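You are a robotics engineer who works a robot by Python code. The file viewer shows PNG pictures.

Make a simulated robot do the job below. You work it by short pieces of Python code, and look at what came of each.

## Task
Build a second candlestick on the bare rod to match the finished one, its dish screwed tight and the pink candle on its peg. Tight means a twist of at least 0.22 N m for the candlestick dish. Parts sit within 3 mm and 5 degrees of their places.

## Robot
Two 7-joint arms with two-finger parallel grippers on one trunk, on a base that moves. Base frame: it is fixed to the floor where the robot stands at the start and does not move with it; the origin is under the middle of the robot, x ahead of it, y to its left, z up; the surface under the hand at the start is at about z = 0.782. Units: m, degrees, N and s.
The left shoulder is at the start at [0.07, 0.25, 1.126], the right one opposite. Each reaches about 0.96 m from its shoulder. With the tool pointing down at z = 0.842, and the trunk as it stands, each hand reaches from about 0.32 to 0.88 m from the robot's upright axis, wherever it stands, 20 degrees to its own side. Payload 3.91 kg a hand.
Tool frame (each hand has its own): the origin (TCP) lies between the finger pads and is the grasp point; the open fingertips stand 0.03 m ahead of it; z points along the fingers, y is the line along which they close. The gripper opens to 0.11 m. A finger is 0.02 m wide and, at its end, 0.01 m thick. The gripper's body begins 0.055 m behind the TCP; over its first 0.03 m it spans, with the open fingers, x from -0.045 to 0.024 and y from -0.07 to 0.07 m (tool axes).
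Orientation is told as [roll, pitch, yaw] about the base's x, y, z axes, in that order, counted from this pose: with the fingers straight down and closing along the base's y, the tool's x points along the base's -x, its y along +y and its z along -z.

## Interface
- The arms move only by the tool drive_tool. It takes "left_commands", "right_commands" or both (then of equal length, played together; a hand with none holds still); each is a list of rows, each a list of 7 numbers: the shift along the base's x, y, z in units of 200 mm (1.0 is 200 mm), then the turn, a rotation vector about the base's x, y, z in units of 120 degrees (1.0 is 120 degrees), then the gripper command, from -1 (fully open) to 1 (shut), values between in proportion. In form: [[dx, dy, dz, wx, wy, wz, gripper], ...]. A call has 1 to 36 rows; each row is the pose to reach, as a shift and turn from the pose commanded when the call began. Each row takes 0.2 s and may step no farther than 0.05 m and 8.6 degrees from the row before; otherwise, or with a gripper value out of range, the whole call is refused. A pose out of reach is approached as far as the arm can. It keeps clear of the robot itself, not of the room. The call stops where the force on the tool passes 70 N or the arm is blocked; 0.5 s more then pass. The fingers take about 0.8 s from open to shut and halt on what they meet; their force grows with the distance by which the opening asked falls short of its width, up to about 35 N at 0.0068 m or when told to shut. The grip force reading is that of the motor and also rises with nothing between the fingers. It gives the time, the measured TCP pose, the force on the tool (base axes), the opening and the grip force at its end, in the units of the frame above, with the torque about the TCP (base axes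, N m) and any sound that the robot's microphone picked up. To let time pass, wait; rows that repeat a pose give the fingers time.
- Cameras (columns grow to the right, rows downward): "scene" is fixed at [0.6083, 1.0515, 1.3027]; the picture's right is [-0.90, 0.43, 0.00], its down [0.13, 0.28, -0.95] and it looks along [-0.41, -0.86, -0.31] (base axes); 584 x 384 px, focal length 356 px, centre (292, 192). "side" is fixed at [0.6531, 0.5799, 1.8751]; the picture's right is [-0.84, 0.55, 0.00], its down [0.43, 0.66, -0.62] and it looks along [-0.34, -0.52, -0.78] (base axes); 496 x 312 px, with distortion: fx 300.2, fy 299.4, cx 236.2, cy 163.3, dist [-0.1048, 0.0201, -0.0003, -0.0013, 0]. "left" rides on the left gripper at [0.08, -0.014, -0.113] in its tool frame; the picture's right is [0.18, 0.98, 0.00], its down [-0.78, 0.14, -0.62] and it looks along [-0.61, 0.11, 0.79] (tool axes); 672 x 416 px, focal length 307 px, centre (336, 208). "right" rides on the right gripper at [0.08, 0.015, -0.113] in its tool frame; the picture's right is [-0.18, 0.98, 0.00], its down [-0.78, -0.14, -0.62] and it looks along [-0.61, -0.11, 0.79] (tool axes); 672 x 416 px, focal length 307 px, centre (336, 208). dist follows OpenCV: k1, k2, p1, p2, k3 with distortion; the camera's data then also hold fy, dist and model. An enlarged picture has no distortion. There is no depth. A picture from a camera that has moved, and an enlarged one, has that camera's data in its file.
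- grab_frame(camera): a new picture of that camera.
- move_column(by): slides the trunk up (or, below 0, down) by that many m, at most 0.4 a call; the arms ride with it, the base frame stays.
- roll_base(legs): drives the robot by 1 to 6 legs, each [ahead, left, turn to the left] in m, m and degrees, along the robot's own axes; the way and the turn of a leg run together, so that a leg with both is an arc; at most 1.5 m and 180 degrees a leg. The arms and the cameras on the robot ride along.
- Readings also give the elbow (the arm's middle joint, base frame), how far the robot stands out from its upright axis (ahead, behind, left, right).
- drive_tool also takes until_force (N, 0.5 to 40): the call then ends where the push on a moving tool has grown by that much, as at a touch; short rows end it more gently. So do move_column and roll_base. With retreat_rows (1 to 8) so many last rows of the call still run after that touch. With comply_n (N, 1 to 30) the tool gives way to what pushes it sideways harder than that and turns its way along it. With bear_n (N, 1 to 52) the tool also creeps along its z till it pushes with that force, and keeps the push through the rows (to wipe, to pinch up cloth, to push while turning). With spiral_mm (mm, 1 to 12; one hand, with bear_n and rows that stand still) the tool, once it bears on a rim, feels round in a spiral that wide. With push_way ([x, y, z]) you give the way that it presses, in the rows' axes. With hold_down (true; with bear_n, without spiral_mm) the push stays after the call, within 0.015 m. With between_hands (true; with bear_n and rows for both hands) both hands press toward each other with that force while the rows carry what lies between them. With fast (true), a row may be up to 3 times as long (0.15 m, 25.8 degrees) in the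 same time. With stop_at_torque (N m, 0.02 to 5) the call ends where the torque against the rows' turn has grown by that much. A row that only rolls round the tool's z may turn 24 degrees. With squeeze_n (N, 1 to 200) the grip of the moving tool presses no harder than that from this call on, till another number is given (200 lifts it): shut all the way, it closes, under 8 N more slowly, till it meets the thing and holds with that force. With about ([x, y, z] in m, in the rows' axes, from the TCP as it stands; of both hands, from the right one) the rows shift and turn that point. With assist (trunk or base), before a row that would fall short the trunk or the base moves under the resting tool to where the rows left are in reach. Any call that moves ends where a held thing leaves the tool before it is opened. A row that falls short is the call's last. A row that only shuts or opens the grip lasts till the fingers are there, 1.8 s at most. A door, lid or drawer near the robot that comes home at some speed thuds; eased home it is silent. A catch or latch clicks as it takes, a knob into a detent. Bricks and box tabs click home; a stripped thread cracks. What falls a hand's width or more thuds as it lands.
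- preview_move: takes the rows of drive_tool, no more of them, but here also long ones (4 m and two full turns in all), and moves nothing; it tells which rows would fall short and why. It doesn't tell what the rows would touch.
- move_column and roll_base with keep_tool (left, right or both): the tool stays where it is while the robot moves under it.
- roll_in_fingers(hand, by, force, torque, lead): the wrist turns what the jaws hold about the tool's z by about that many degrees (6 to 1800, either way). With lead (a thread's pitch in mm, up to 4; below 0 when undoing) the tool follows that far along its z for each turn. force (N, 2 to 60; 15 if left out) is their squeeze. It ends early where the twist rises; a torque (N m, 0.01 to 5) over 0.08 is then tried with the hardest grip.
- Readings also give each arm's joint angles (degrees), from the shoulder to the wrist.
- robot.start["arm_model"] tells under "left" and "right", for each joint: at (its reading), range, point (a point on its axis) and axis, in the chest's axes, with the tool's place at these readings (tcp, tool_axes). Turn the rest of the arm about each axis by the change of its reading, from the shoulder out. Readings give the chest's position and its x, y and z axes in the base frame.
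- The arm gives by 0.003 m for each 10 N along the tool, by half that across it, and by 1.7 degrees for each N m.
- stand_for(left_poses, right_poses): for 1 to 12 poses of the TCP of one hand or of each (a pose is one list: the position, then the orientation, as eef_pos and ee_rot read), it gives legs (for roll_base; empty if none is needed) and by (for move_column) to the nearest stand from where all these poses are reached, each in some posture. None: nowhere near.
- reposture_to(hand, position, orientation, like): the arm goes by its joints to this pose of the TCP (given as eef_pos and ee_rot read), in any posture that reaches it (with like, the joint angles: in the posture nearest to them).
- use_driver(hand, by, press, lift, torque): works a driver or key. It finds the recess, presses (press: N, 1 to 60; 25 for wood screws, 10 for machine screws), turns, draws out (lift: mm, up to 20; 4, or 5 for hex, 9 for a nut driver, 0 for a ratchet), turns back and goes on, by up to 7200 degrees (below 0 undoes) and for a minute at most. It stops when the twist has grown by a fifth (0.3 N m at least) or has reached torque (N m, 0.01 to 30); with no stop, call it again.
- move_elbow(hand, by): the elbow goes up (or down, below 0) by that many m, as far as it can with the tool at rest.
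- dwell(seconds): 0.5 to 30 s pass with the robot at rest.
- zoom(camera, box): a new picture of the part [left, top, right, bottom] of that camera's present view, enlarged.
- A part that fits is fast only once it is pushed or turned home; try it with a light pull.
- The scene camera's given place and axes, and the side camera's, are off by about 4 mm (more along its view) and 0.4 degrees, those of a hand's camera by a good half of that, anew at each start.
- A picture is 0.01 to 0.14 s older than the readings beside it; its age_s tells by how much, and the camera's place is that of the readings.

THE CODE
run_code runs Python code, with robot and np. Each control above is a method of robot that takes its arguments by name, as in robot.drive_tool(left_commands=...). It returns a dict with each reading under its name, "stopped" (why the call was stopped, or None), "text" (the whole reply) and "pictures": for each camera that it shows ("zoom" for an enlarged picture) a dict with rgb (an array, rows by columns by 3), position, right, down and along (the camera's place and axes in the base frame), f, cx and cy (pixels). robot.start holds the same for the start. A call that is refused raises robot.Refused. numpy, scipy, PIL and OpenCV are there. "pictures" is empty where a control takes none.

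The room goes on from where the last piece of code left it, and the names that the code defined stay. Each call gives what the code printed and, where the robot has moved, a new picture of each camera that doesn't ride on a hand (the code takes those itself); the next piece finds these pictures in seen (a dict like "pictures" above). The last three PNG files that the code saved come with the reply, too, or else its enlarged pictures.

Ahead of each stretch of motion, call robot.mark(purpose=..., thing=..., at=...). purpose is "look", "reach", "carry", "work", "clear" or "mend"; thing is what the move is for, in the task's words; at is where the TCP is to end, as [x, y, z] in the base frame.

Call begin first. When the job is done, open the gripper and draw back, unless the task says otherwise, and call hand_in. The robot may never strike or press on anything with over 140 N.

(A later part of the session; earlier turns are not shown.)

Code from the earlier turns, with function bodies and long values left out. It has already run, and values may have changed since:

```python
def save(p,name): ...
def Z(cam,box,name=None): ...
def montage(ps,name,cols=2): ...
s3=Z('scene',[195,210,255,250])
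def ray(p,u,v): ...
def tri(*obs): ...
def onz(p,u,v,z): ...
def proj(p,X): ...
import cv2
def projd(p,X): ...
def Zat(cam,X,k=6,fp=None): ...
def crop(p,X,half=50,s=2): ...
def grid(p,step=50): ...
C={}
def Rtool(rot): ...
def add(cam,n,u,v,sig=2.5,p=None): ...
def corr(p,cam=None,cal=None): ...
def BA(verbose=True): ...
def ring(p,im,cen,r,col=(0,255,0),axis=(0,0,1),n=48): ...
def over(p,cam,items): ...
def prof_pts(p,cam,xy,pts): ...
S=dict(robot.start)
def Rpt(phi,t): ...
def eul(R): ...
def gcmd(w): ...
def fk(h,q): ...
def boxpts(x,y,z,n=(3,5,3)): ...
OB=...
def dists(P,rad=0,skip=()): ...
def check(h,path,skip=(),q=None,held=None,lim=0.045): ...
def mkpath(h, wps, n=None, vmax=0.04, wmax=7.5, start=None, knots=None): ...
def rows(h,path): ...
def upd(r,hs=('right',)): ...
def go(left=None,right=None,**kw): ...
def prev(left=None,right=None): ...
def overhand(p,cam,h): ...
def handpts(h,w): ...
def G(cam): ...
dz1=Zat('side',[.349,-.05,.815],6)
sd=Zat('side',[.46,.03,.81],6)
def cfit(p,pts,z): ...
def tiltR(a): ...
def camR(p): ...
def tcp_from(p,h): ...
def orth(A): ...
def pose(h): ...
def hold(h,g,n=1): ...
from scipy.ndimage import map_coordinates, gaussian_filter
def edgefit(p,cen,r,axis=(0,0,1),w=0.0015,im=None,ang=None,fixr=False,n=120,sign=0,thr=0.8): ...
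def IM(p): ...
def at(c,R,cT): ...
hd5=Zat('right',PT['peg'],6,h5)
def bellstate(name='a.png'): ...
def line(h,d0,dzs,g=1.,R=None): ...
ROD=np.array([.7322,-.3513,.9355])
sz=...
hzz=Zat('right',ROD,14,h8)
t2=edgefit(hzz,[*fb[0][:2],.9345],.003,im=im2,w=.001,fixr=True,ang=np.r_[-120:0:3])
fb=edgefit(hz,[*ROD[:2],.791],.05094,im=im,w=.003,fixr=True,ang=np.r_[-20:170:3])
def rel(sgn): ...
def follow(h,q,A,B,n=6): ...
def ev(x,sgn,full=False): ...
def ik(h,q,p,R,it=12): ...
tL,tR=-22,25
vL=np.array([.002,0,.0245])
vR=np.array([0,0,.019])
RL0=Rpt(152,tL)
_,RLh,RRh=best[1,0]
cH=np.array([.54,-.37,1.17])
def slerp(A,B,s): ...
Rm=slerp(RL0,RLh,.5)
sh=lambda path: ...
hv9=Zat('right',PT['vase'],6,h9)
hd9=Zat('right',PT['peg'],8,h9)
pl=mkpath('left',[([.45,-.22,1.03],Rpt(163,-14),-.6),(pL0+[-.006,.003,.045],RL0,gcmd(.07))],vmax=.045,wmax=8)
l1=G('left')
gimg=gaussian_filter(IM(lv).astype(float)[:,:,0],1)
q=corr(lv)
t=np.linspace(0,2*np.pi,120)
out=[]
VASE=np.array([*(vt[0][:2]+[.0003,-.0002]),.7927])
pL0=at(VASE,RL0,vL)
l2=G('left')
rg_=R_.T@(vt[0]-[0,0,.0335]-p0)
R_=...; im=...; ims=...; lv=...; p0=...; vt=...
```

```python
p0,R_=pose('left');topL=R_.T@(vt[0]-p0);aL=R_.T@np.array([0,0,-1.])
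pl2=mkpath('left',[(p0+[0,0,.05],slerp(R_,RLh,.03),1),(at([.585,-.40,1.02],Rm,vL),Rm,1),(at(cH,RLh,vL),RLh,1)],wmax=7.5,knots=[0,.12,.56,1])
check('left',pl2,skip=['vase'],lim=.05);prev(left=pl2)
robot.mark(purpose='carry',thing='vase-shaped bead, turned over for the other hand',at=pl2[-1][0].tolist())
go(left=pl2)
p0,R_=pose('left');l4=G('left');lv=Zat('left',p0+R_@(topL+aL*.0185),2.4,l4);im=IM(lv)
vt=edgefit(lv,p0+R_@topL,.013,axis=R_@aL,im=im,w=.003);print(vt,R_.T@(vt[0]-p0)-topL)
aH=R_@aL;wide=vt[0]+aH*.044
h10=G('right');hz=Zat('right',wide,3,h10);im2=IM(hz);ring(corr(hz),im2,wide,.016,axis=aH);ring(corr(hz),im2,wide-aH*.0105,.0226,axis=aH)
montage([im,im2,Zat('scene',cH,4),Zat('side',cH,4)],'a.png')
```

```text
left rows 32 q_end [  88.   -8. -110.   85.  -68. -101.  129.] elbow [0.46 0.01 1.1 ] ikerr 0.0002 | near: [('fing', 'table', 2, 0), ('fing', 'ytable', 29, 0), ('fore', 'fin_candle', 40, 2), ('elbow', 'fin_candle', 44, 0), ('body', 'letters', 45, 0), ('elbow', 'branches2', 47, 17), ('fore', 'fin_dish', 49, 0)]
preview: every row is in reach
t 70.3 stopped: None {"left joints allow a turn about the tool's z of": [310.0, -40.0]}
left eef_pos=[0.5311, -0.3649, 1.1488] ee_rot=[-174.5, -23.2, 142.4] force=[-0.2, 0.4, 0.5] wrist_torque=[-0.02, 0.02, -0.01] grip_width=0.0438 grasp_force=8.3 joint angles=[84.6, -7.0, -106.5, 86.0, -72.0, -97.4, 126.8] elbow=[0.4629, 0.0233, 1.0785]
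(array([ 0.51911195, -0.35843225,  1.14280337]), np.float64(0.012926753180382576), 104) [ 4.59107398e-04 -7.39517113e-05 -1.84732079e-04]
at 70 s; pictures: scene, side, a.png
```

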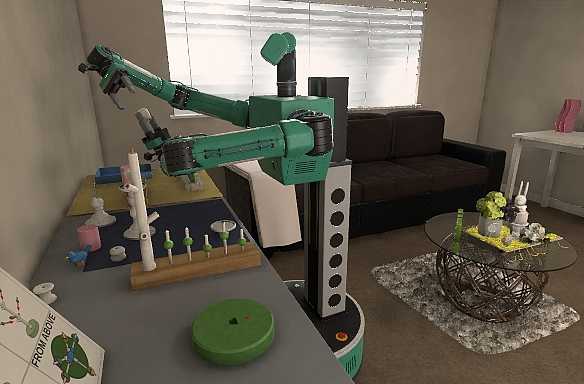

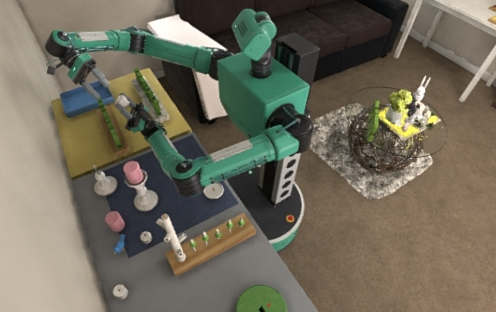

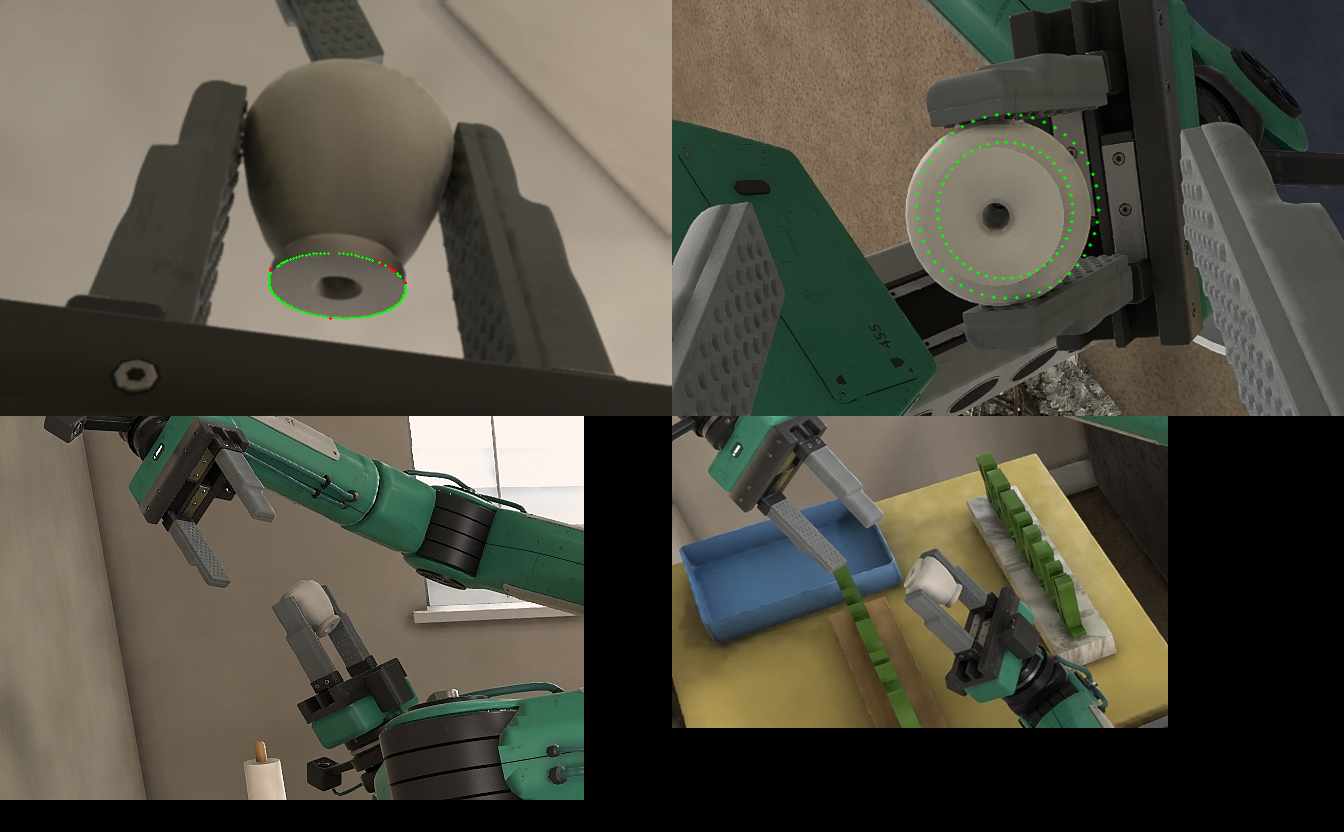

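```python
def onplane(p,u,v,X,n):
    o,d=ray(corr(p),u,v);return o+d*((X-o)@n)/(d@n)
im=IM(hz)
bl=edgefit(hz,onplane(hz,998-672,212,wide-aH*.0105,aH),.0226,axis=aH,im=im,w=.0012);print(bl)
g=gcmd(.072);pRh=at(bl[0],RRh,vR)
pr=mkpath('right',[(pRh,RRh,g)],n=7);prev(right=pr)
robot.mark(purpose='reach',thing='vase-shaped bead in the left hand',at=pRh.tolist())
go(right=pr)
h11=G('right');hz=Zat('right',bl[0],3,h11);im2=IM(hz)
bl=edgefit(hz,bl[0],.0226,axis=aH,im=im2,w=.0025);p0,R_=pose('right');print(bl,'in tool',R_.T@(bl[0]-p0))
montage([im2,Zat('left',bl[0],2.4),Zat('scene',cH,10),Zat('side',cH,8)],'a.png')
```

```text
(array([ 0.53781045, -0.37006111,  1.16820537]), np.float64(0.023124033698523054), 105)
preview: every row is in reach
t 72.0 stopped: None {"right joints allow a turn about the tool's z of": [190.0, -200.0]}
right eef_pos=[0.5426, -0.381, 1.1827] ee_rot=[-46.5, 12.6, -143.3] force=[0.4, 0.0, -0.8] wrist_torque=[0.0, 0.0, 0.02] grip_width=0.0718 grasp_force=0.2 joint angles=[101.3, 52.6, -77.9, 91.0, -36.9, 92.9, 8.5] elbow=[0.3243, -0.7167, 1.1803]
(array([ 0.53757132, -0.37021776,  1.16833718]), np.float64(0.023326126083157046), 103) in tool [8.78744200e-05 6.68399237e-04 1.88664408e-02]
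at 72 s; pictures: scene, side, a.png
```

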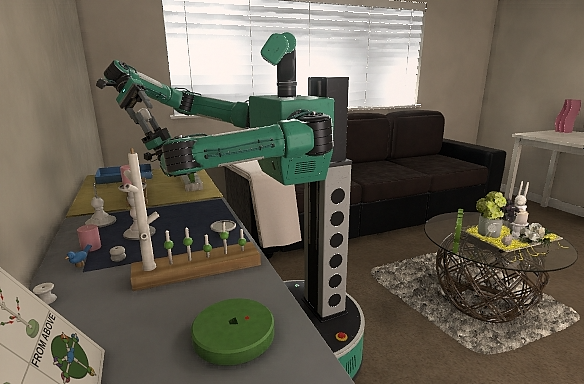

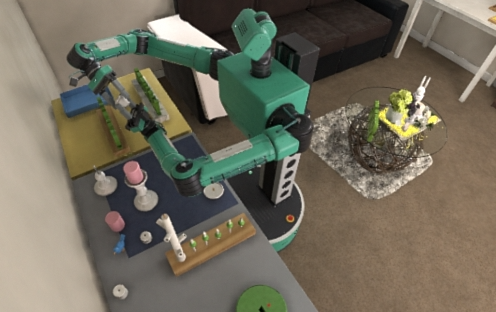

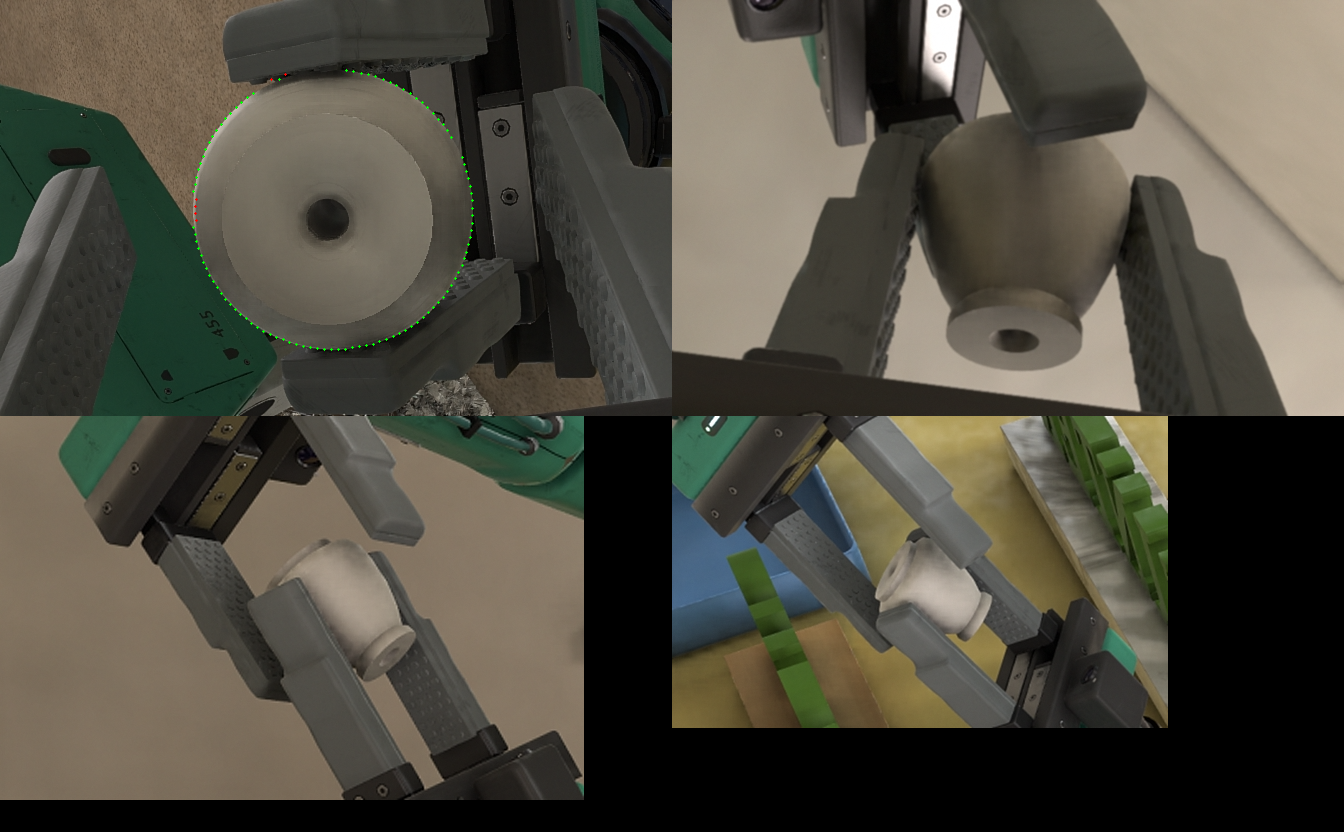

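```python
go(right=hold('right',1.),squeeze_n=7)
if .041<S['right_grip_width']<.047 and S['right_grasp_force']>4:
    robot.mark(purpose='clear',thing='vase-shaped bead, left hand lets go',at=pose('left')[0].tolist())
    go(left=hold('left',gcmd(.08)))
h12=G('right');hz=Zat('right',bl[0],3,h12);im2=IM(hz)
bl=edgefit(hz,bl[0],.0233,axis=aH,im=im2,w=.002);p0,R_=pose('right');print(bl,'in tool',R_.T@(bl[0]-p0))
blT=R_.T@(bl[0]-p0);aT=R_.T@aH;botT=blT-aT*.0335
montage([im2,Zat('scene',cH,10)],'a.png')
Rv=Rpt(35,tR);Rv=tiltR(Rv@aT).T@Rv
fw=np.array([np.cos(np.radians(35)),np.sin(np.radians(35)),0])
pr=mkpath('right',[(p0+aH*.03+[.005,0,-.005],R_,1),(at([.66,-.385,1.08],slerp(R_,Rv,.7),botT),slerp(R_,Rv,.7),1),(at(ROD-fw*.03+[0,0,.015],Rv,botT),Rv,1)],n=28,knots=[0,.14,.62,1])
pl0,Rl0=pose('left');Rrest=Rpt(170,-10)
pl=mkpath('left',[(pl0-aH*.035,Rl0,gcmd(.08)),([.51,-.17,1.12],slerp(Rl0,Rrest,.4),-1),([.40,.13,1.11],Rrest,-1)],n=28,knots=[0,.12,.5,1])
check('right',pr,skip=['vase']);check('left',pl,skip=['vase'],lim=.06)
try: prev(pl,pr)
except Exception as ex: print(ex)
```

```text
t 74.7 stopped: None {'left_mean force': [-0.35, 0.31, 0.16], 'right_mean force': [0.38, -0.25, -0.05], "right joints allow a turn about the tool's z of": [190.0, -200.0]}
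right eef_pos=[0.5433, -0.3818, 1.1814] ee_rot=[-46.7, 12.2, -143.5] force=[1.2, -1.6, 0.2] wrist_torque=[-0.06, -0.03, 0.02] grip_width=0.0445 grasp_force=7.0 joint angles=[101.2, 52.6, -77.8, 90.9, -36.9, 93.1, 8.7] elbow=[0.3205, -0.7157, 1.1799]
t 75.2 stopped: None {'left_mean force': [-0.81, 0.56, 0.39], 'right_mean force': [0.78, -0.13, -0.06], "left joints allow a turn about the tool's z of": [310.0, -40.0]}
left eef_pos=[0.5304, -0.3654, 1.1497] ee_rot=[-174.5, -23.2, 142.4] force=[0.2, 0.0, 0.4] wrist_torque=[0.01, 0.0, 0.0] grip_width=0.0803 grasp_force=0.1 joint angles=[84.6, -7.0, -106.5, 85.9, -72.0, -97.4, 126.9] elbow=[0.4629, 0.0233, 1.0785]
(array([ 0.53764377, -0.36844069,  1.16917266]), np.float64(0.023463528997035795), 100) in tool [-0.00019382 -0.00129993  0.01942556]
right rows 28 q_end [ 98.  44. -94.  91. -90.  67.  13.] elbow [ 0.37 -0.68  1.16] ikerr 0.0002 | near: []
left rows 28 q_end [114.  70. -83. 133. 108. -99.  56.] elbow [0.21 0.46 1.19] ikerr 0.003 | near: [('elbow', 'branches2', 34, 9), ('elbow', 'branches', 39, 9), ('elbow', 'tree', 41, 9)]
preview: every row is in reach
at 75 s; pictures: scene, side, a.png
```

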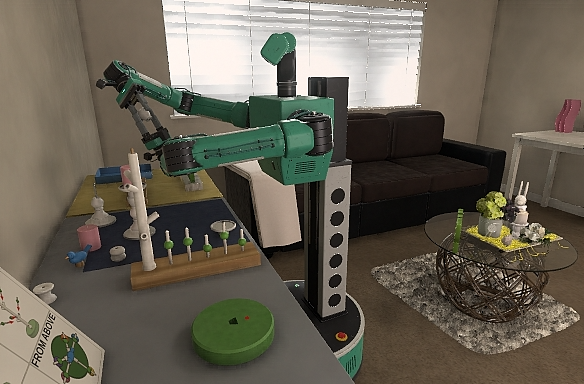

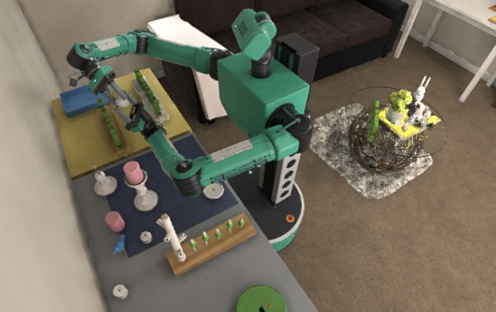

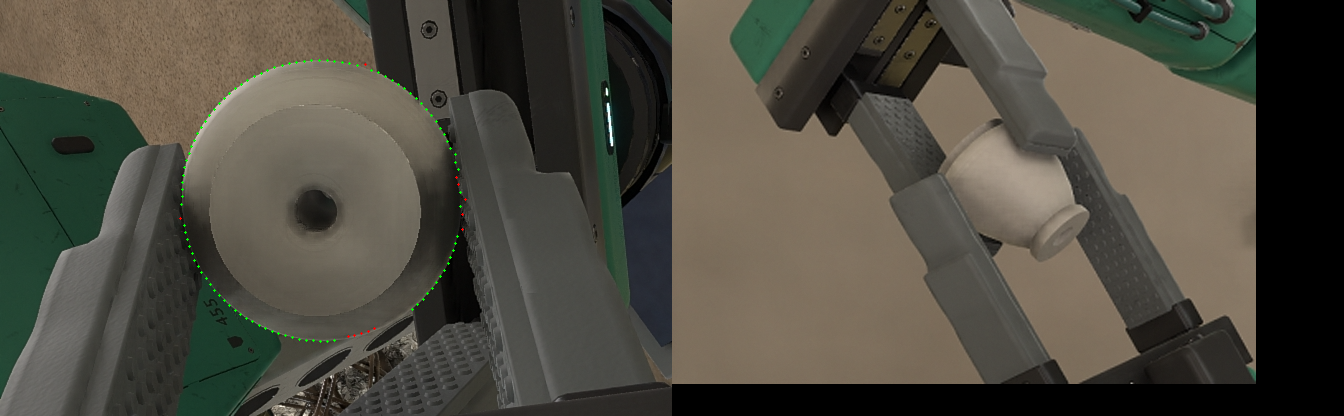

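```python
pl=mkpath('left',[(pl0-aH*.035,Rl0,gcmd(.08)),([.51,-.17,1.12],slerp(Rl0,Rrest,.4),-1),([.425,.14,1.11],Rrest,-1)],n=28,knots=[0,.12,.5,1])
check('left',pl,skip=['vase'],lim=.06)
robot.mark(purpose='carry',thing='vase-shaped bead onto the bare rod',at=at([*ROD[:2],.881],Rv,botT).tolist())
go(pl,pr);OB.pop('vase')
h13=G('right');p0,R_=pose('right');hz=Zat('right',p0+R_@botT+fw*.012,3,h13);hzz=Zat('right',ROD,10,h13);im=IM(hz);im2=IM(hzz)
bl=edgefit(hz,p0+R_@blT,.0234,im=im,w=.001);we=edgefit(hz,p0+R_@(blT+aT*.0105),.0163,im=im,w=.001);print(bl,we)
fb=edgefit(hz,[*ROD[:2],.791],.05094,im=im,w=.003,fixr=True,ang=np.r_[-10:190:3]);print('foot',fb)
t2=edgefit(hzz,[*fb[0][:2],.9355],.002,im=im2,w=.0006);print('tip',t2)
sz=Zat('scene',p0+R_@botT,14);sd=Zat('side',p0+R_@botT,12)
montage([im,im2,grid(sz),grid(sd)],'a.png')
```

```text
left rows 28 q_end [114.  69. -86. 129. 106. -98.  52.] elbow [0.22 0.46 1.19] ikerr 0.0001 | near: [('elbow', 'branches2', 34, 9), ('elbow', 'branches', 39, 9), ('elbow', 'tree', 41, 9)]
Traceback (most recent call last):
  File "code44", line 5, in <module>
    go(pl,pr);OB.pop('vase')
    ~~^^^^^^^
  File "code12", line 100, in go
    r=robot.drive_tool(**a,**kw)
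Refused: row 10 steps farther than a row can; nothing moved
at 75 s; pictures: scene, side
```

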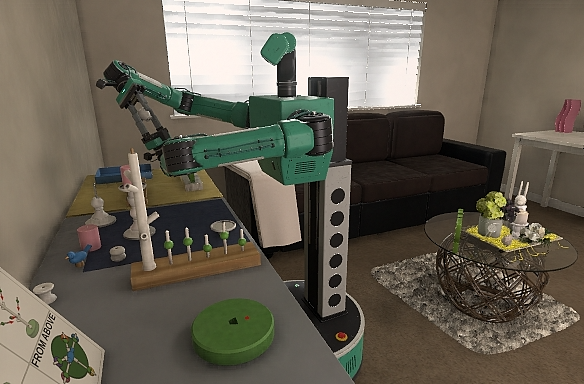

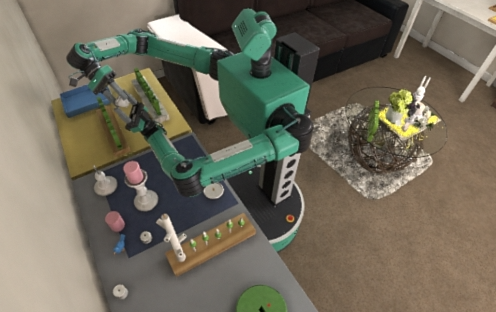

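```python
Rrest=Rpt(155,-40)
pl=mkpath('left',[(pl0-aH*.035,slerp(Rl0,Rrest,.01),gcmd(.08)),([.51,-.17,1.12],slerp(Rl0,Rrest,.42),-1),([.46,.10,1.13],Rrest,-1)],vmax=.045,wmax=8,knots=[0,.12,.5,1])
pr=mkpath('right',[(p0+aH*.03+[.005,0,-.005],R_,1),(at([.66,-.385,1.08],slerp(R_,Rv,.7),botT),slerp(R_,Rv,.7),1),(at(ROD-fw*.03+[0,0,.015],Rv,botT),Rv,1)],n=len(pl),knots=[0,.14,.62,1])
check('left',pl,skip=['vase'],lim=.06);prev(pl,pr)
go(pl,pr);OB.pop('vase')
h13=G('right');p0,R_=pose('right');hz=Zat('right',p0+R_@botT+fw*.012,3,h13);hzz=Zat('right',ROD,10,h13);im=IM(hz);im2=IM(hzz)
bl=edgefit(hz,p0+R_@blT,.0234,im=im,w=.001);we=edgefit(hz,p0+R_@(blT+aT*.0105),.0163,im=im,w=.001);print(bl,we)
fb=edgefit(hz,[*ROD[:2],.791],.05094,im=im,w=.003,fixr=True,ang=np.r_[-10:190:3]);print('foot',fb)
t2=edgefit(hzz,[*fb[0][:2],.9355],.002,im=im2,w=.0006);print('tip',t2)
sz=Zat('scene',p0+R_@botT,14);sd=Zat('side',p0+R_@botT,12)
montage([im,im2,grid(sz),grid(sd)],'a.png')
```

```text
left rows 28 q_end [ 136.   74. -110.  137.   91.  -66.   42.] elbow [0.16 0.47 1.21] ikerr 0.0107 | near: [('elbow', 'branches2', 33, 9), ('elbow', 'tree', 40, 9), ('elbow', 'branches', 43, 8), ('fing', 'branches2', 54, 22), ('fing', 'tree', 56, 23)]
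preview: left hand would fall short: row 18, 19, 20, 21, 22, 23, 24, 25 (row 18: joint 4 at its end (1 is at the shoulder); short by 0.009 m and 2.0 degrees; another posture of the arm reaches the last pose; with assist the robot looks for a place from which the rows are in reach)
t 79.9 stopped: None {'left hand out of reach, approached as far as the arm can': 'row 18 (row 18: joint 4 at its end (1 is at the shoulder); short by 0.009 m and 2.0 degrees)', "left joints allow a turn about the tool's z of": [320.0, -170.0], "right joints allow a turn about the tool's z of": [170.0, -170.0]}
left eef_pos=[0.5055, -0.0805, 1.1232] ee_rot=[-46.8, -83.6, 18.8] force=[0.3, 0.4, -0.4] wrist_torque=[0.02, 0.04, 0.02] grip_width=0.109 grasp_force=0.0 joint angles=[101.2, 48.6, -98.7, 144.2, 6.0, -66.7, 99.4] elbow=[0.3474, 0.3764, 1.1773]
right eef_pos=[0.6726, -0.3947, 1.1136] ee_rot=[-11.5, 22.4, -145.6] force=[-0.7, -0.3, 0.2] wrist_torque=[-0.01, 0.02, -0.03] grip_width=0.0445 grasp_force=7.0 joint angles=[104.4, 47.0, -87.2, 86.9, -71.9, 80.1, 4.8] elbow=[0.3485, -0.6879, 1.1972]
(array([ 0.67541398, -0.38944886,  1.09575283]), np.float64(0.023326689964423067), 68) (array([ 0.67684263, -0.3906334 ,  1.10606794]), np.float64(0.01661051800448678), 66)
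foot (array([ 0.73136606, -0.3528923 ,  0.791     ]), 0.05094, 12)
tip (array([ 0.73145196, -0.35258472,  0.9355    ]), np.float64(0.0021697220098000555), 80)
at 80 s; pictures: scene, side, a.png
```

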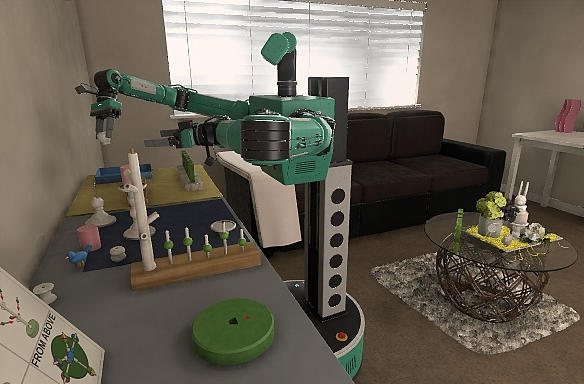

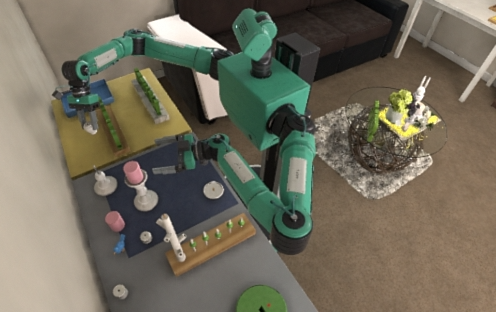

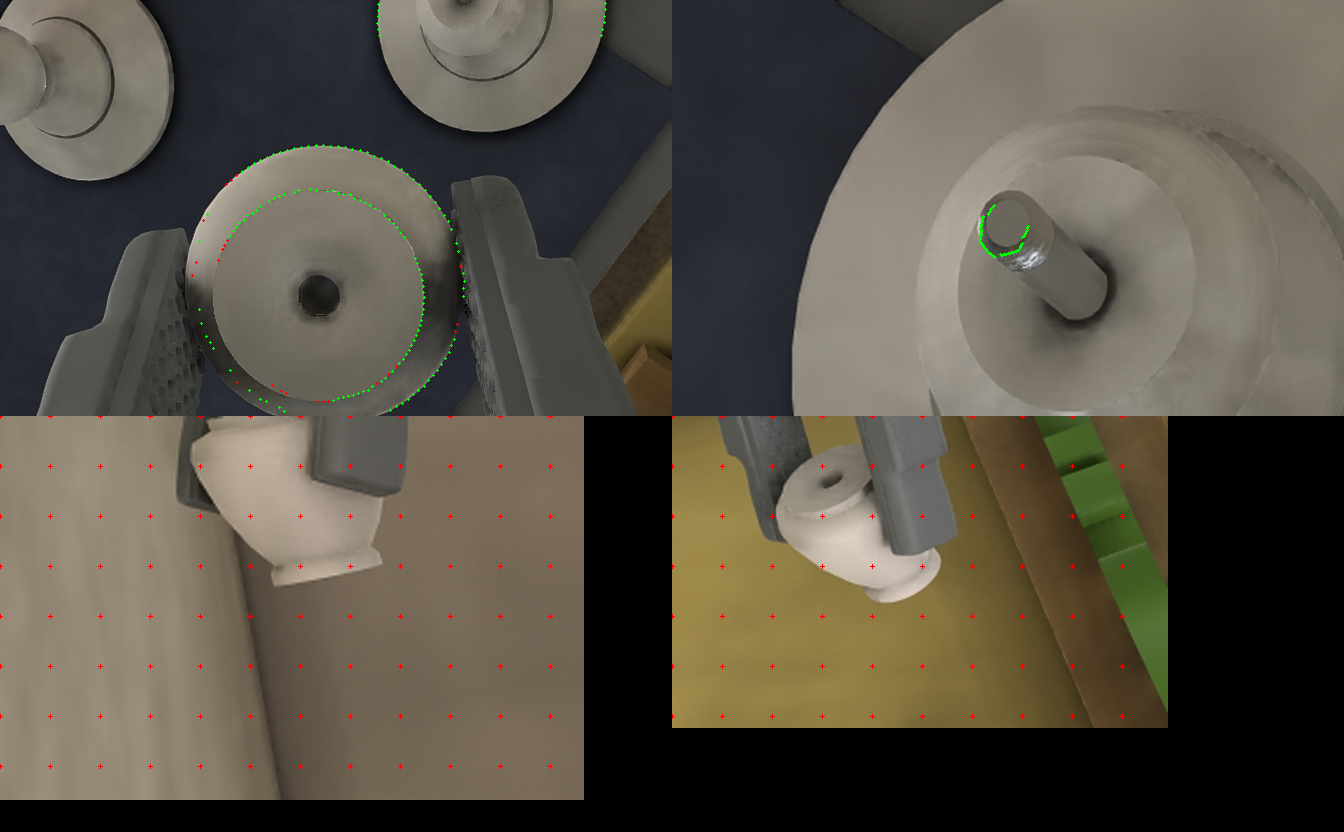

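```python
def prev(left=None,right=None):
    a={h+'_commands':rows(h,p) for h,p in(('left',left),('right',right)) if p}
    t=robot.preview_move(**a)['text'];print('preview:',t);return t.startswith('every row')
pl0,Rl0=pose('left');Rrest=Rpt(165,-15)
pl=mkpath('left',[([.485,.0,1.10],slerp(Rl0,Rrest,.55),-1),([.43,.135,1.11],Rrest,-1)],vmax=.04,wmax=7.5)
pr=mkpath('right',[(at(ROD-fw*.034+[0,0,.015],Rv,botT),Rv,1)],n=len(pl))
check('left',pl,lim=.06);check('right',pr)
assert prev(pl,pr)
go(pl,pr)
h13=G('right');p0,R_=pose('right');hz=Zat('right',p0+R_@botT+fw*.008,2.6,h13);hzz=Zat('right',ROD,10,h13);im=IM(hz);im2=IM(hzz)
bl=edgefit(hz,p0+R_@blT,.0234,im=im,w=.001);we=edgefit(hz,p0+R_@(blT+aT*.0105),.0163,im=im,w=.001);print(bl,we)
fb=edgefit(hz,[*ROD[:2],.791],.05094,im=im,w=.003,fixr=True,ang=np.r_[-10:190:3]);print('foot',fb)
t2=edgefit(hzz,[*fb[0][:2],.9355],.002,im=im2,w=.0006);print('tip',t2)
sz=Zat('scene',p0+R_@botT+[0,0,.008],14);sd=Zat('side',p0+R_@botT,12)
montage([im,im2,grid(sz),grid(sd)],'a.png')
```

```text
left rows 13 q_end [ 130.   70. -103.  131.  105.  -89.   46.] elbow [0.19 0.46 1.22] ikerr 0.0001 | near: []
right rows 13 q_end [ 98.  45. -94.  92. -89.  67.  13.] elbow [ 0.36 -0.68  1.16] ikerr 0.0002 | near: []
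preview: every row is in reach
t 83.6 stopped: None {"left joints allow a turn about the tool's z of": [220.0, -120.0], "right joints allow a turn about the tool's z of": [160.0, -180.0]}
left eef_pos=[0.4297, 0.1341, 1.1102] ee_rot=[-0.2, -15.2, -14.6] force=[0.0, -1.1, 0.5] wrist_torque=[0.03, 0.01, -0.01] grip_width=0.109 grasp_force=0.1 joint angles=[129.1, 70.1, -101.7, 131.3, 105.5, -89.6, 46.5] elbow=[0.1906, 0.4583, 1.2196]
right eef_pos=[0.6986, -0.3745, 1.002] ee_rot=[0.0, 25.3, -144.8] force=[0.6, -0.7, -0.4] wrist_torque=[-0.03, -0.01, 0.01] grip_width=0.0445 grasp_force=6.5 joint angles=[98.3, 45.3, -94.6, 92.8, -89.8, 66.2, 13.2] elbow=[0.3644, -0.6783, 1.1667]
(array([ 0.70352277, -0.36840833,  0.98329539]), np.float64(0.023452245849644244), 105) (array([ 0.70361054, -0.36841342,  0.99379535]), np.float64(0.016528763197781522), 111)
foot (array([ 0.73232105, -0.35005629,  0.791     ]), 0.05094, 54)
tip (array([ 0.732356  , -0.35019578,  0.9355    ]), np.float64(0.0023965047121978973), 95)
at 84 s; pictures: scene, side, a.png
```

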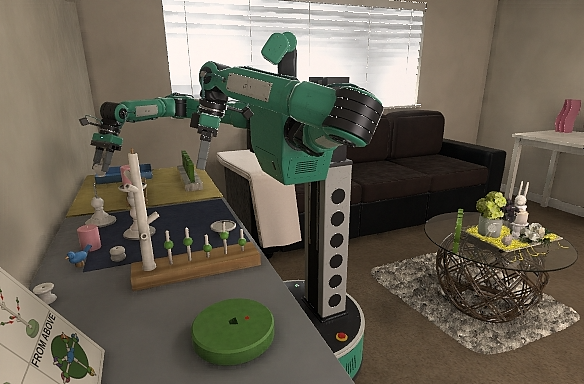

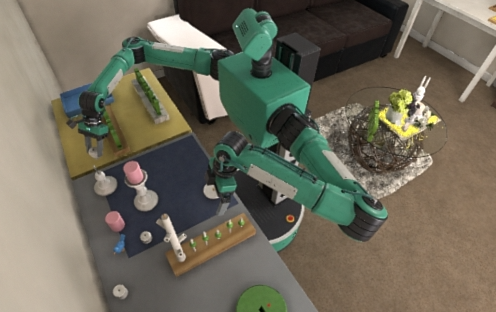

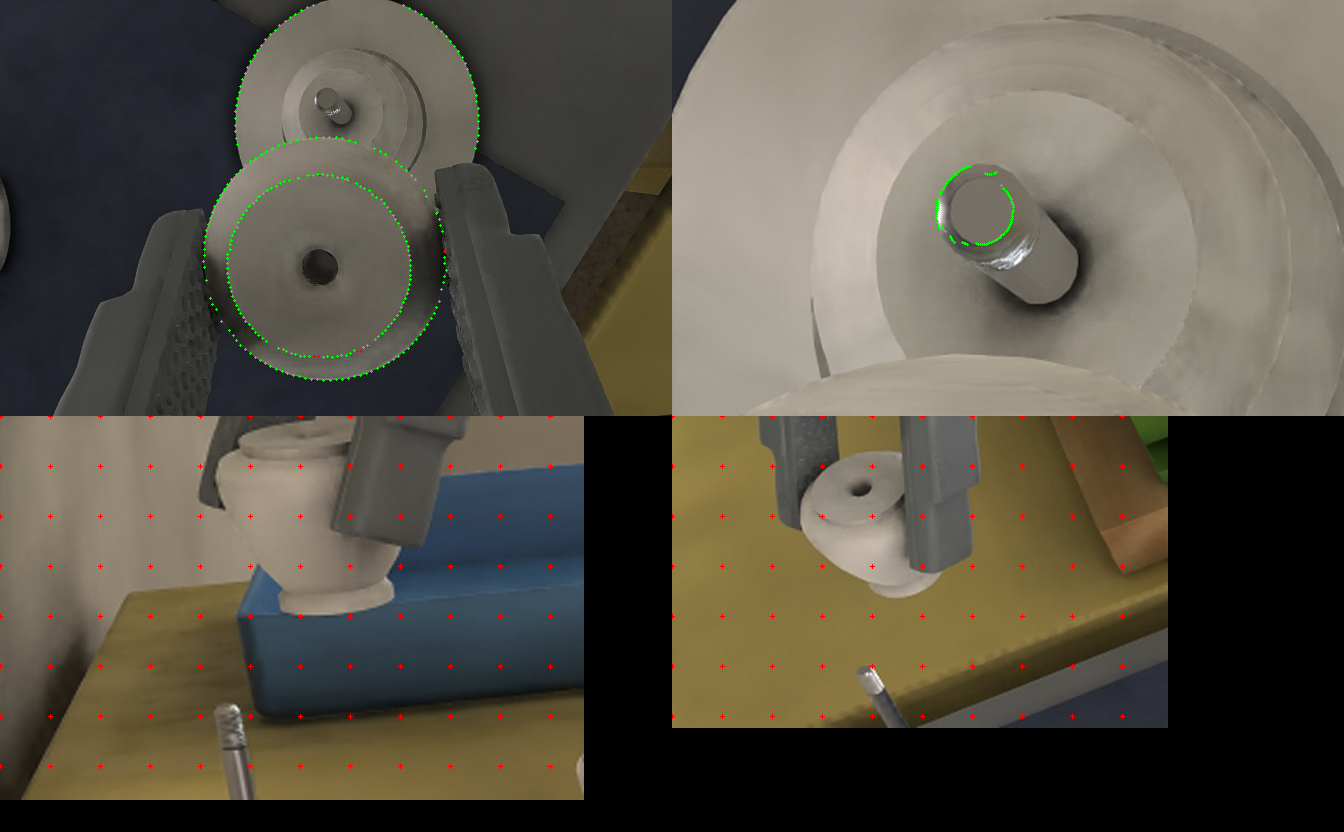

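```python
pp=prof_pts(sz,'scene',bl[0],[(279,188),(395,179)]);print(pp,prof_pts(sz,'scene',t2[0],[(227,290)]))
zb=np.mean([a for a,b in pp])
blT=R_.T@(bl[0]-p0);botT=R_.T@(np.array([*bl[0][:2],zb])-p0)
d=(t2[0]+fb[0])/2-bl[0];dzz=.9405-zb
go(right=mkpath('right',[(p0+[d[0]*.85,d[1]*.85,dzz*.35],R_,1),(p0+[d[0],d[1],dzz],R_,1)],n=5))
h=G('right');p0,R_=pose('right');hz=Zat('right',p0+R_@botT+fw*.005,2.6,h);im=IM(hz)
bl=edgefit(hz,p0+R_@blT,.0234,im=im,w=.001);fb=edgefit(hz,[*ROD[:2],.791],.05094,im=im,w=.003,fixr=True,ang=np.r_[-20:150:3]);print(bl,fb)
d=(fb[0]-bl[0])[:2];print('offset',d);ims=[im,Zat('scene',p0+R_@botT,12)]
if np.linalg.norm(d)<.0025 and fb[2]>25:
    D=(p0+R_@botT)[2]-.8807
    dz=np.r_[-.003,-.006,-.009,np.arange(-.014,-D+.005,-.005),-D+.003,-D+.001,-D,-D-.001]
    go(right=line('right',d,dz),until_force=3)
    p0,R_=pose('right');print(p0+R_@botT)
    h=G('right');ims+=[Zat('right',p0+R_@blT,3,h),Zat('scene',p0+R_@botT+[-.02,0,0],6)]
montage(ims,'a.png')
```

```text
[(0.9557, 0.0136), (0.9543, 0.0127)] [(0.9352, 0.0011)]
t 85.1 stopped: None {"right joints allow a turn about the tool's z of": [160.0, -180.0]}
right eef_pos=[0.7268, -0.3563, 0.9871] ee_rot=[0.0, 25.2, -144.7] force=[0.5, 0.2, -0.6] wrist_torque=[0.02, 0.01, -0.01] grip_width=0.0445 grasp_force=6.9 joint angles=[96.5, 40.7, -94.5, 86.8, -90.2, 65.0, 11.7] elbow=[0.3853, -0.6554, 1.1602]
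(array([ 0.73280053, -0.35109388,  0.96939656]), np.float64(0.02344568404918772), 106) (array([ 0.73328302, -0.35068428,  0.791     ]), 0.05094, 44)
offset [0.00048249 0.0004096 ]
t 88.4 stopped: None {"right joints allow a turn about the tool's z of": [160.0, -180.0]}
right eef_pos=[0.728, -0.3565, 0.9269] ee_rot=[-0.1, 25.3, -144.8] force=[-1.8, 0.3, 2.5] wrist_torque=[0.0, 0.0, 0.04] grip_width=0.0445 grasp_force=7.3 joint angles=[91.5, 40.6, -95.9, 86.6, -93.9, 60.3, 12.3] elbow=[0.3878, -0.6549, 1.1317]
[ 0.73413184 -0.35036337  0.88160785]
at 88 s; pictures: scene, side, a.png
```

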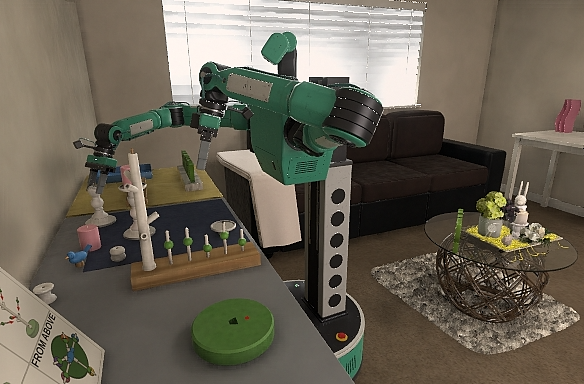

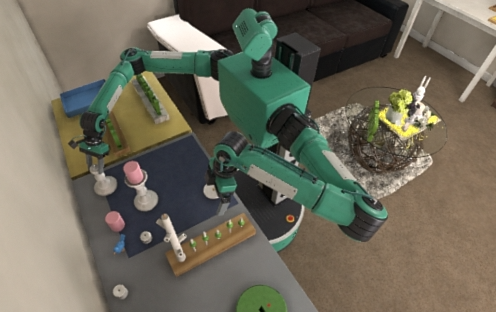

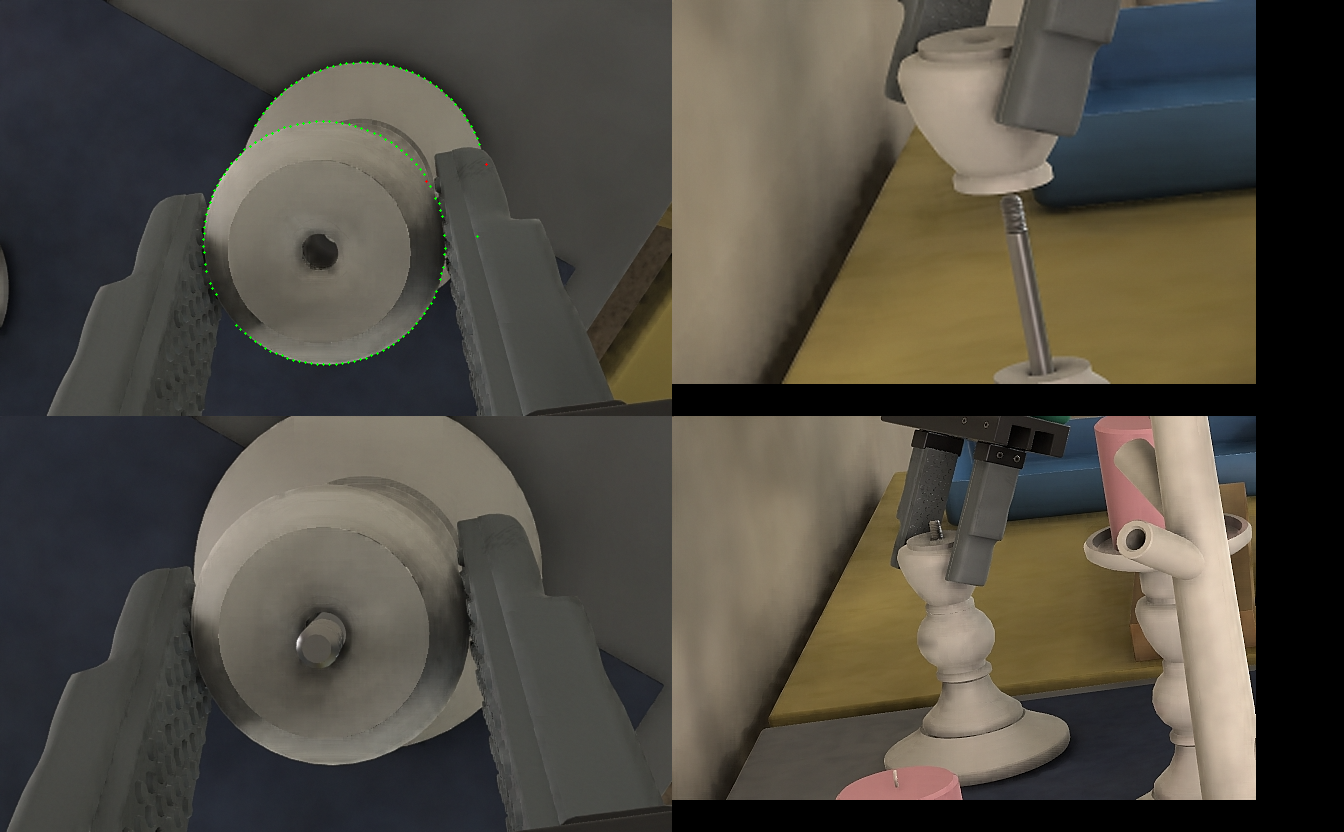

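```python
print('peg',tri((corr(hd9),320,213),(corr(dz1),241,552-416),(corr(s3,'scene'),272,495-384)))
print('pegbase',tri((corr(hd9),366,201),(corr(hd5),766-672,1007-832),(corr(dz1),243.5,567-416)))
DISH=np.array([.3466,-.0585,.811])
sz=Zat('scene',DISH-[0,0,.005],11);sd=Zat('side',DISH,11)
dp=[(DISH,[(.8145,.0385),(.8145,.042),(.809,.042),(.782,.0165)])]
montage([over(sz,'scene',dp),over(hd9,'right',dp),over(hd5,'right',dp),sz],'a.png')
OB['bell']=(ROD[:2],.024,.8,.926);OB['dish']=(DISH[:2],.043,.782,.828)
Rd=Rpt(115,0);dT=np.array([0,0,.014]);pD=at(DISH,Rd,dT);g=gcmd(.075)
p0,R_=pose('right')
pr=mkpath('right',[(p0+[-.025,-.008,.045],R_,-.7),([.52,-.32,.975],Rpt(72,15),-1),([.385,-.14,.93],Rpt(105,3),-1),(pD+[0,0,.055],Rd,-1)],start=(p0,R_,g),vmax=.042)
q=check('right',pr,skip=['bell']);check('right',[(pD,Rd,-1)],q=q);prev(right=pr)
```

```text
peg (array([ 0.3466, -0.0584,  0.8276]), [0.3, 0.6, 0.5])
pegbase (array([ 0.347 , -0.0573,  0.8114]), [1.5, 1.3, 0.5])
right rows 26 q_end [  94.    1. -102.  115.  -91.   79.   -2.] elbow [ 0.47 -0.4   1.15] ikerr 0.0002 | near: [('fing', 'dish', 26, 25), ('fing', 'rod', 34, 0)]
right rows 1 q_end [  89.    0. -107.  113.  -97.   75.   -2.] elbow [ 0.47 -0.39  1.12] ikerr 0.0 | near: [('fing', 'dish', 13, 0), ('fing', 'table', 13, 0)]
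preview: every row is in reach
at 88 s; pictures: scene, side, a.png
```

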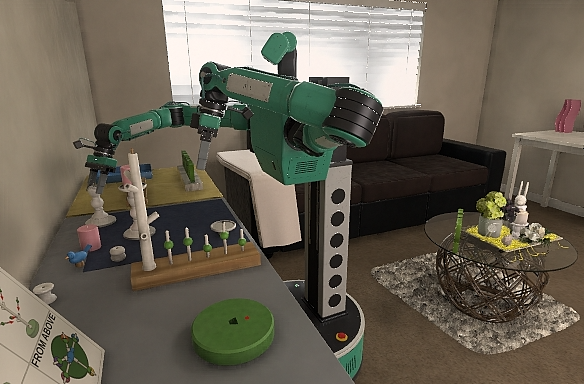

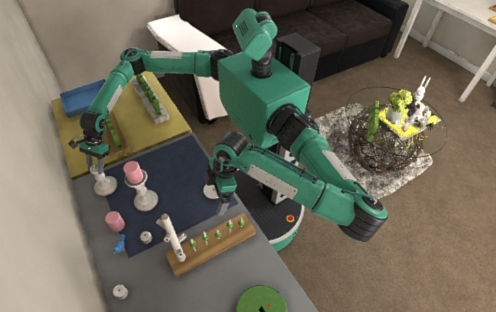

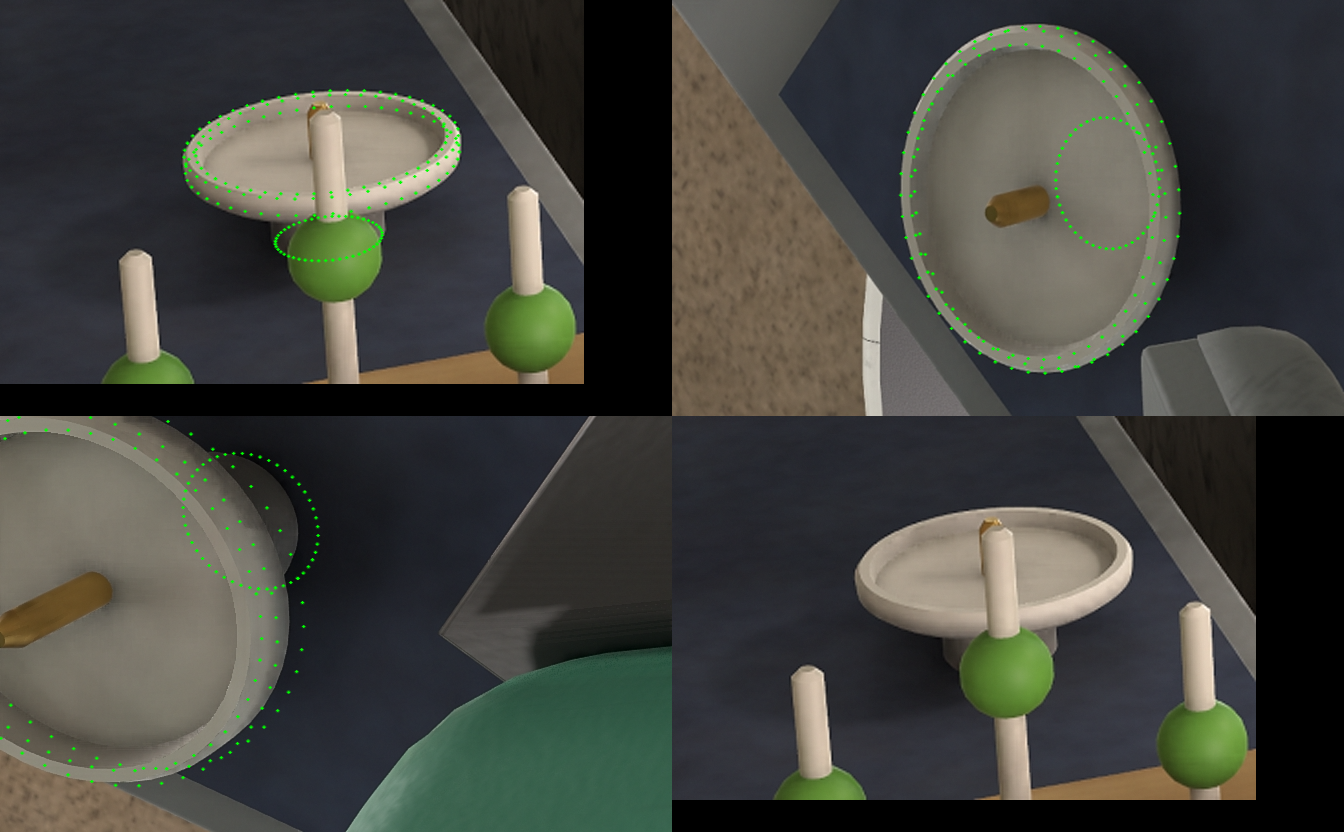

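```python
robot.mark(purpose='clear',thing='vase-shaped bead',at=(p0+[-.025,-.008,.045]).tolist())
go(right=hold('right',g))
robot.mark(purpose='reach',thing='candlestick dish',at=pD.tolist())
go(right=pr)
h=G('right');hz=Zat('right',DISH,2.2,h);im=IM(hz)
ri=edgefit(hz,[*DISH[:2],.8145],.0375,im=im,w=.002);print(ri)
pk=edgefit(hz,[*ri[0][:2],.8276],.002,im=im,w=.0008);print(pk);print(pose('right')[0])
montage([h,im,Zat('scene',DISH+[0,0,.03],6),Zat('scene',[.70,-.3,.88],5)],'a.png')
```

```text
t 89.2 stopped: None {'left_mean force': [0.15, 0.15, -0.33], 'right_mean force': [-0.18, -0.02, 0.6], "right joints allow a turn about the tool's z of": [160.0, -180.0]}
right eef_pos=[0.7281, -0.3556, 0.9263] ee_rot=[-0.2, 25.2, -144.8] force=[0.3, -0.2, 0.8] wrist_torque=[-0.02, -0.03, 0.02] grip_width=0.0752 grasp_force=0.1 joint angles=[91.4, 40.5, -95.9, 86.6, -94.0, 60.2, 12.4] elbow=[0.3857, -0.6526, 1.1352]
t 95.1 stopped: None {"right joints allow a turn about the tool's z of": [170.0, -170.0]}
right eef_pos=[0.3462, -0.058, 0.8814] ee_rot=[-0.1, 0.0, -65.4] force=[-0.4, -1.1, -0.1] wrist_torque=[-0.03, 0.01, -0.02] grip_width=0.1072 grasp_force=0.1 joint angles=[94.4, 1.2, -101.5, 115.2, -91.0, 77.7, -1.0] elbow=[0.4683, -0.4002, 1.1507]
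(array([ 0.34654404, -0.05830013,  0.8145    ]), np.float64(0.039165617114966564), 34)
(array([ 0.34674407, -0.05824486,  0.8276    ]), np.float64(0.0016317515916091931), 49)
[ 0.34503457 -0.05847333  0.88008069]
at 95 s; pictures: scene, side, a.png
```

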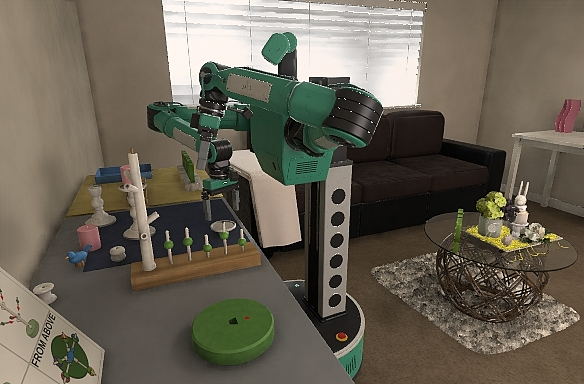

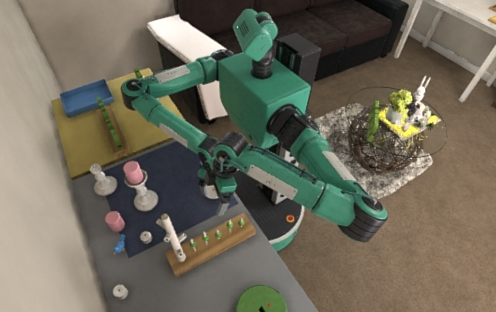

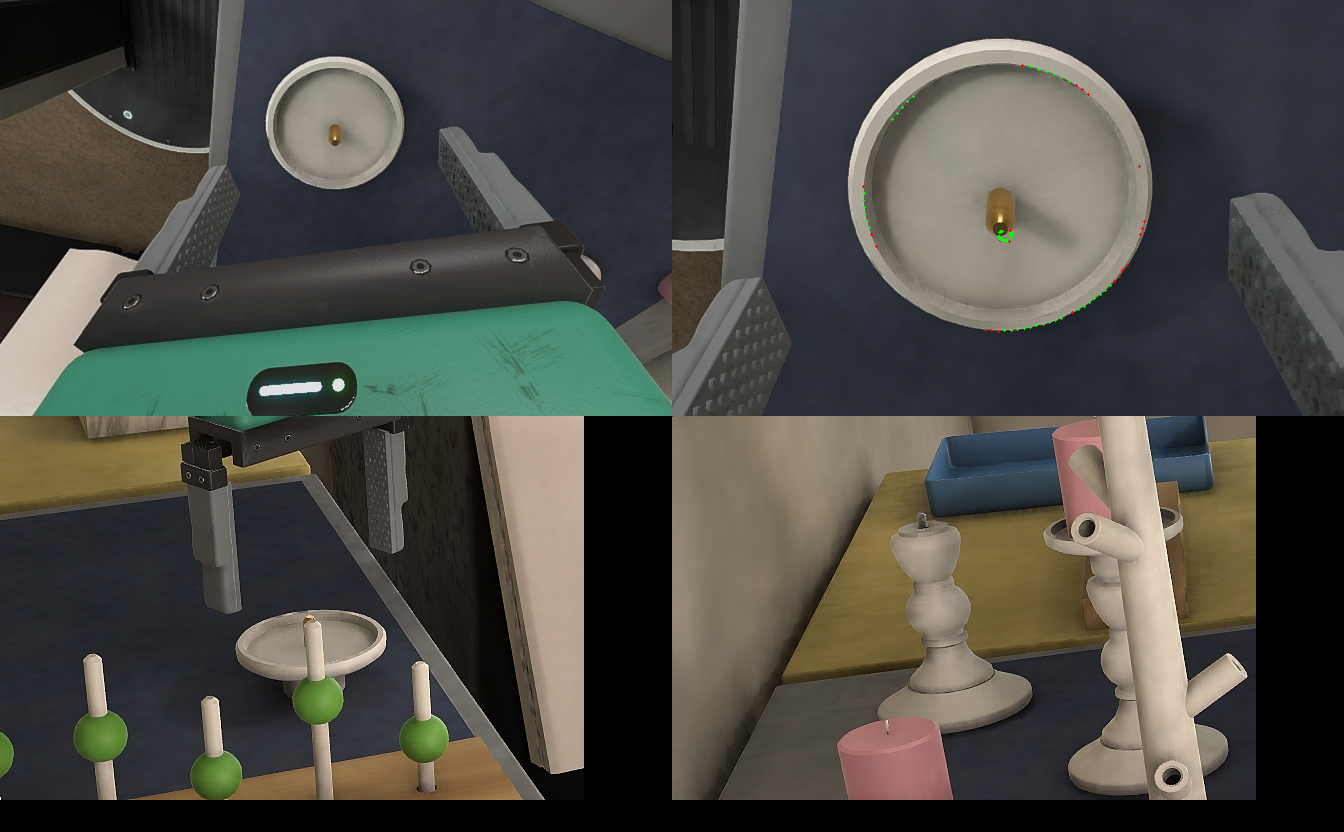

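```python
p0,R_=pose('right');w=S['right_grip_width'];im=IM(hz)
ro=edgefit(hz,onz(corr(hz),1000-672,186,.812),.042,im=im,w=.002,sign=-1);print(ro,R_.T@(ro[0]-p0))
print('peg tip',onz(corr(hz),1000.5-672,228,.8276))
ims=[im];FZ=[]
for s in(-1,1):
    z=Zat('right',p0+R_@[0,s*w/2,.025],6,h);FZ.append(z);i=grid(z)
    for x in(-.01,.01):
        a,b=proj(corr(z),[p0+R_@[x,s*w/2,.03],p0+R_@[x,s*w/2,.0]]);cv2.line(i,tuple(a.astype(int)),tuple(b.astype(int)),(0,255,0),1)
    ims.append(i)
montage(ims,'a.png')
```

```text
(array([ 0.34415419, -0.05476554,  0.812     ]), np.float64(0.04164232507591898), 34) [0.00369841 0.00086906 0.06808134]
peg tip [ 0.345  -0.0566  0.8276]
at 95 s; pictures: a.png
```

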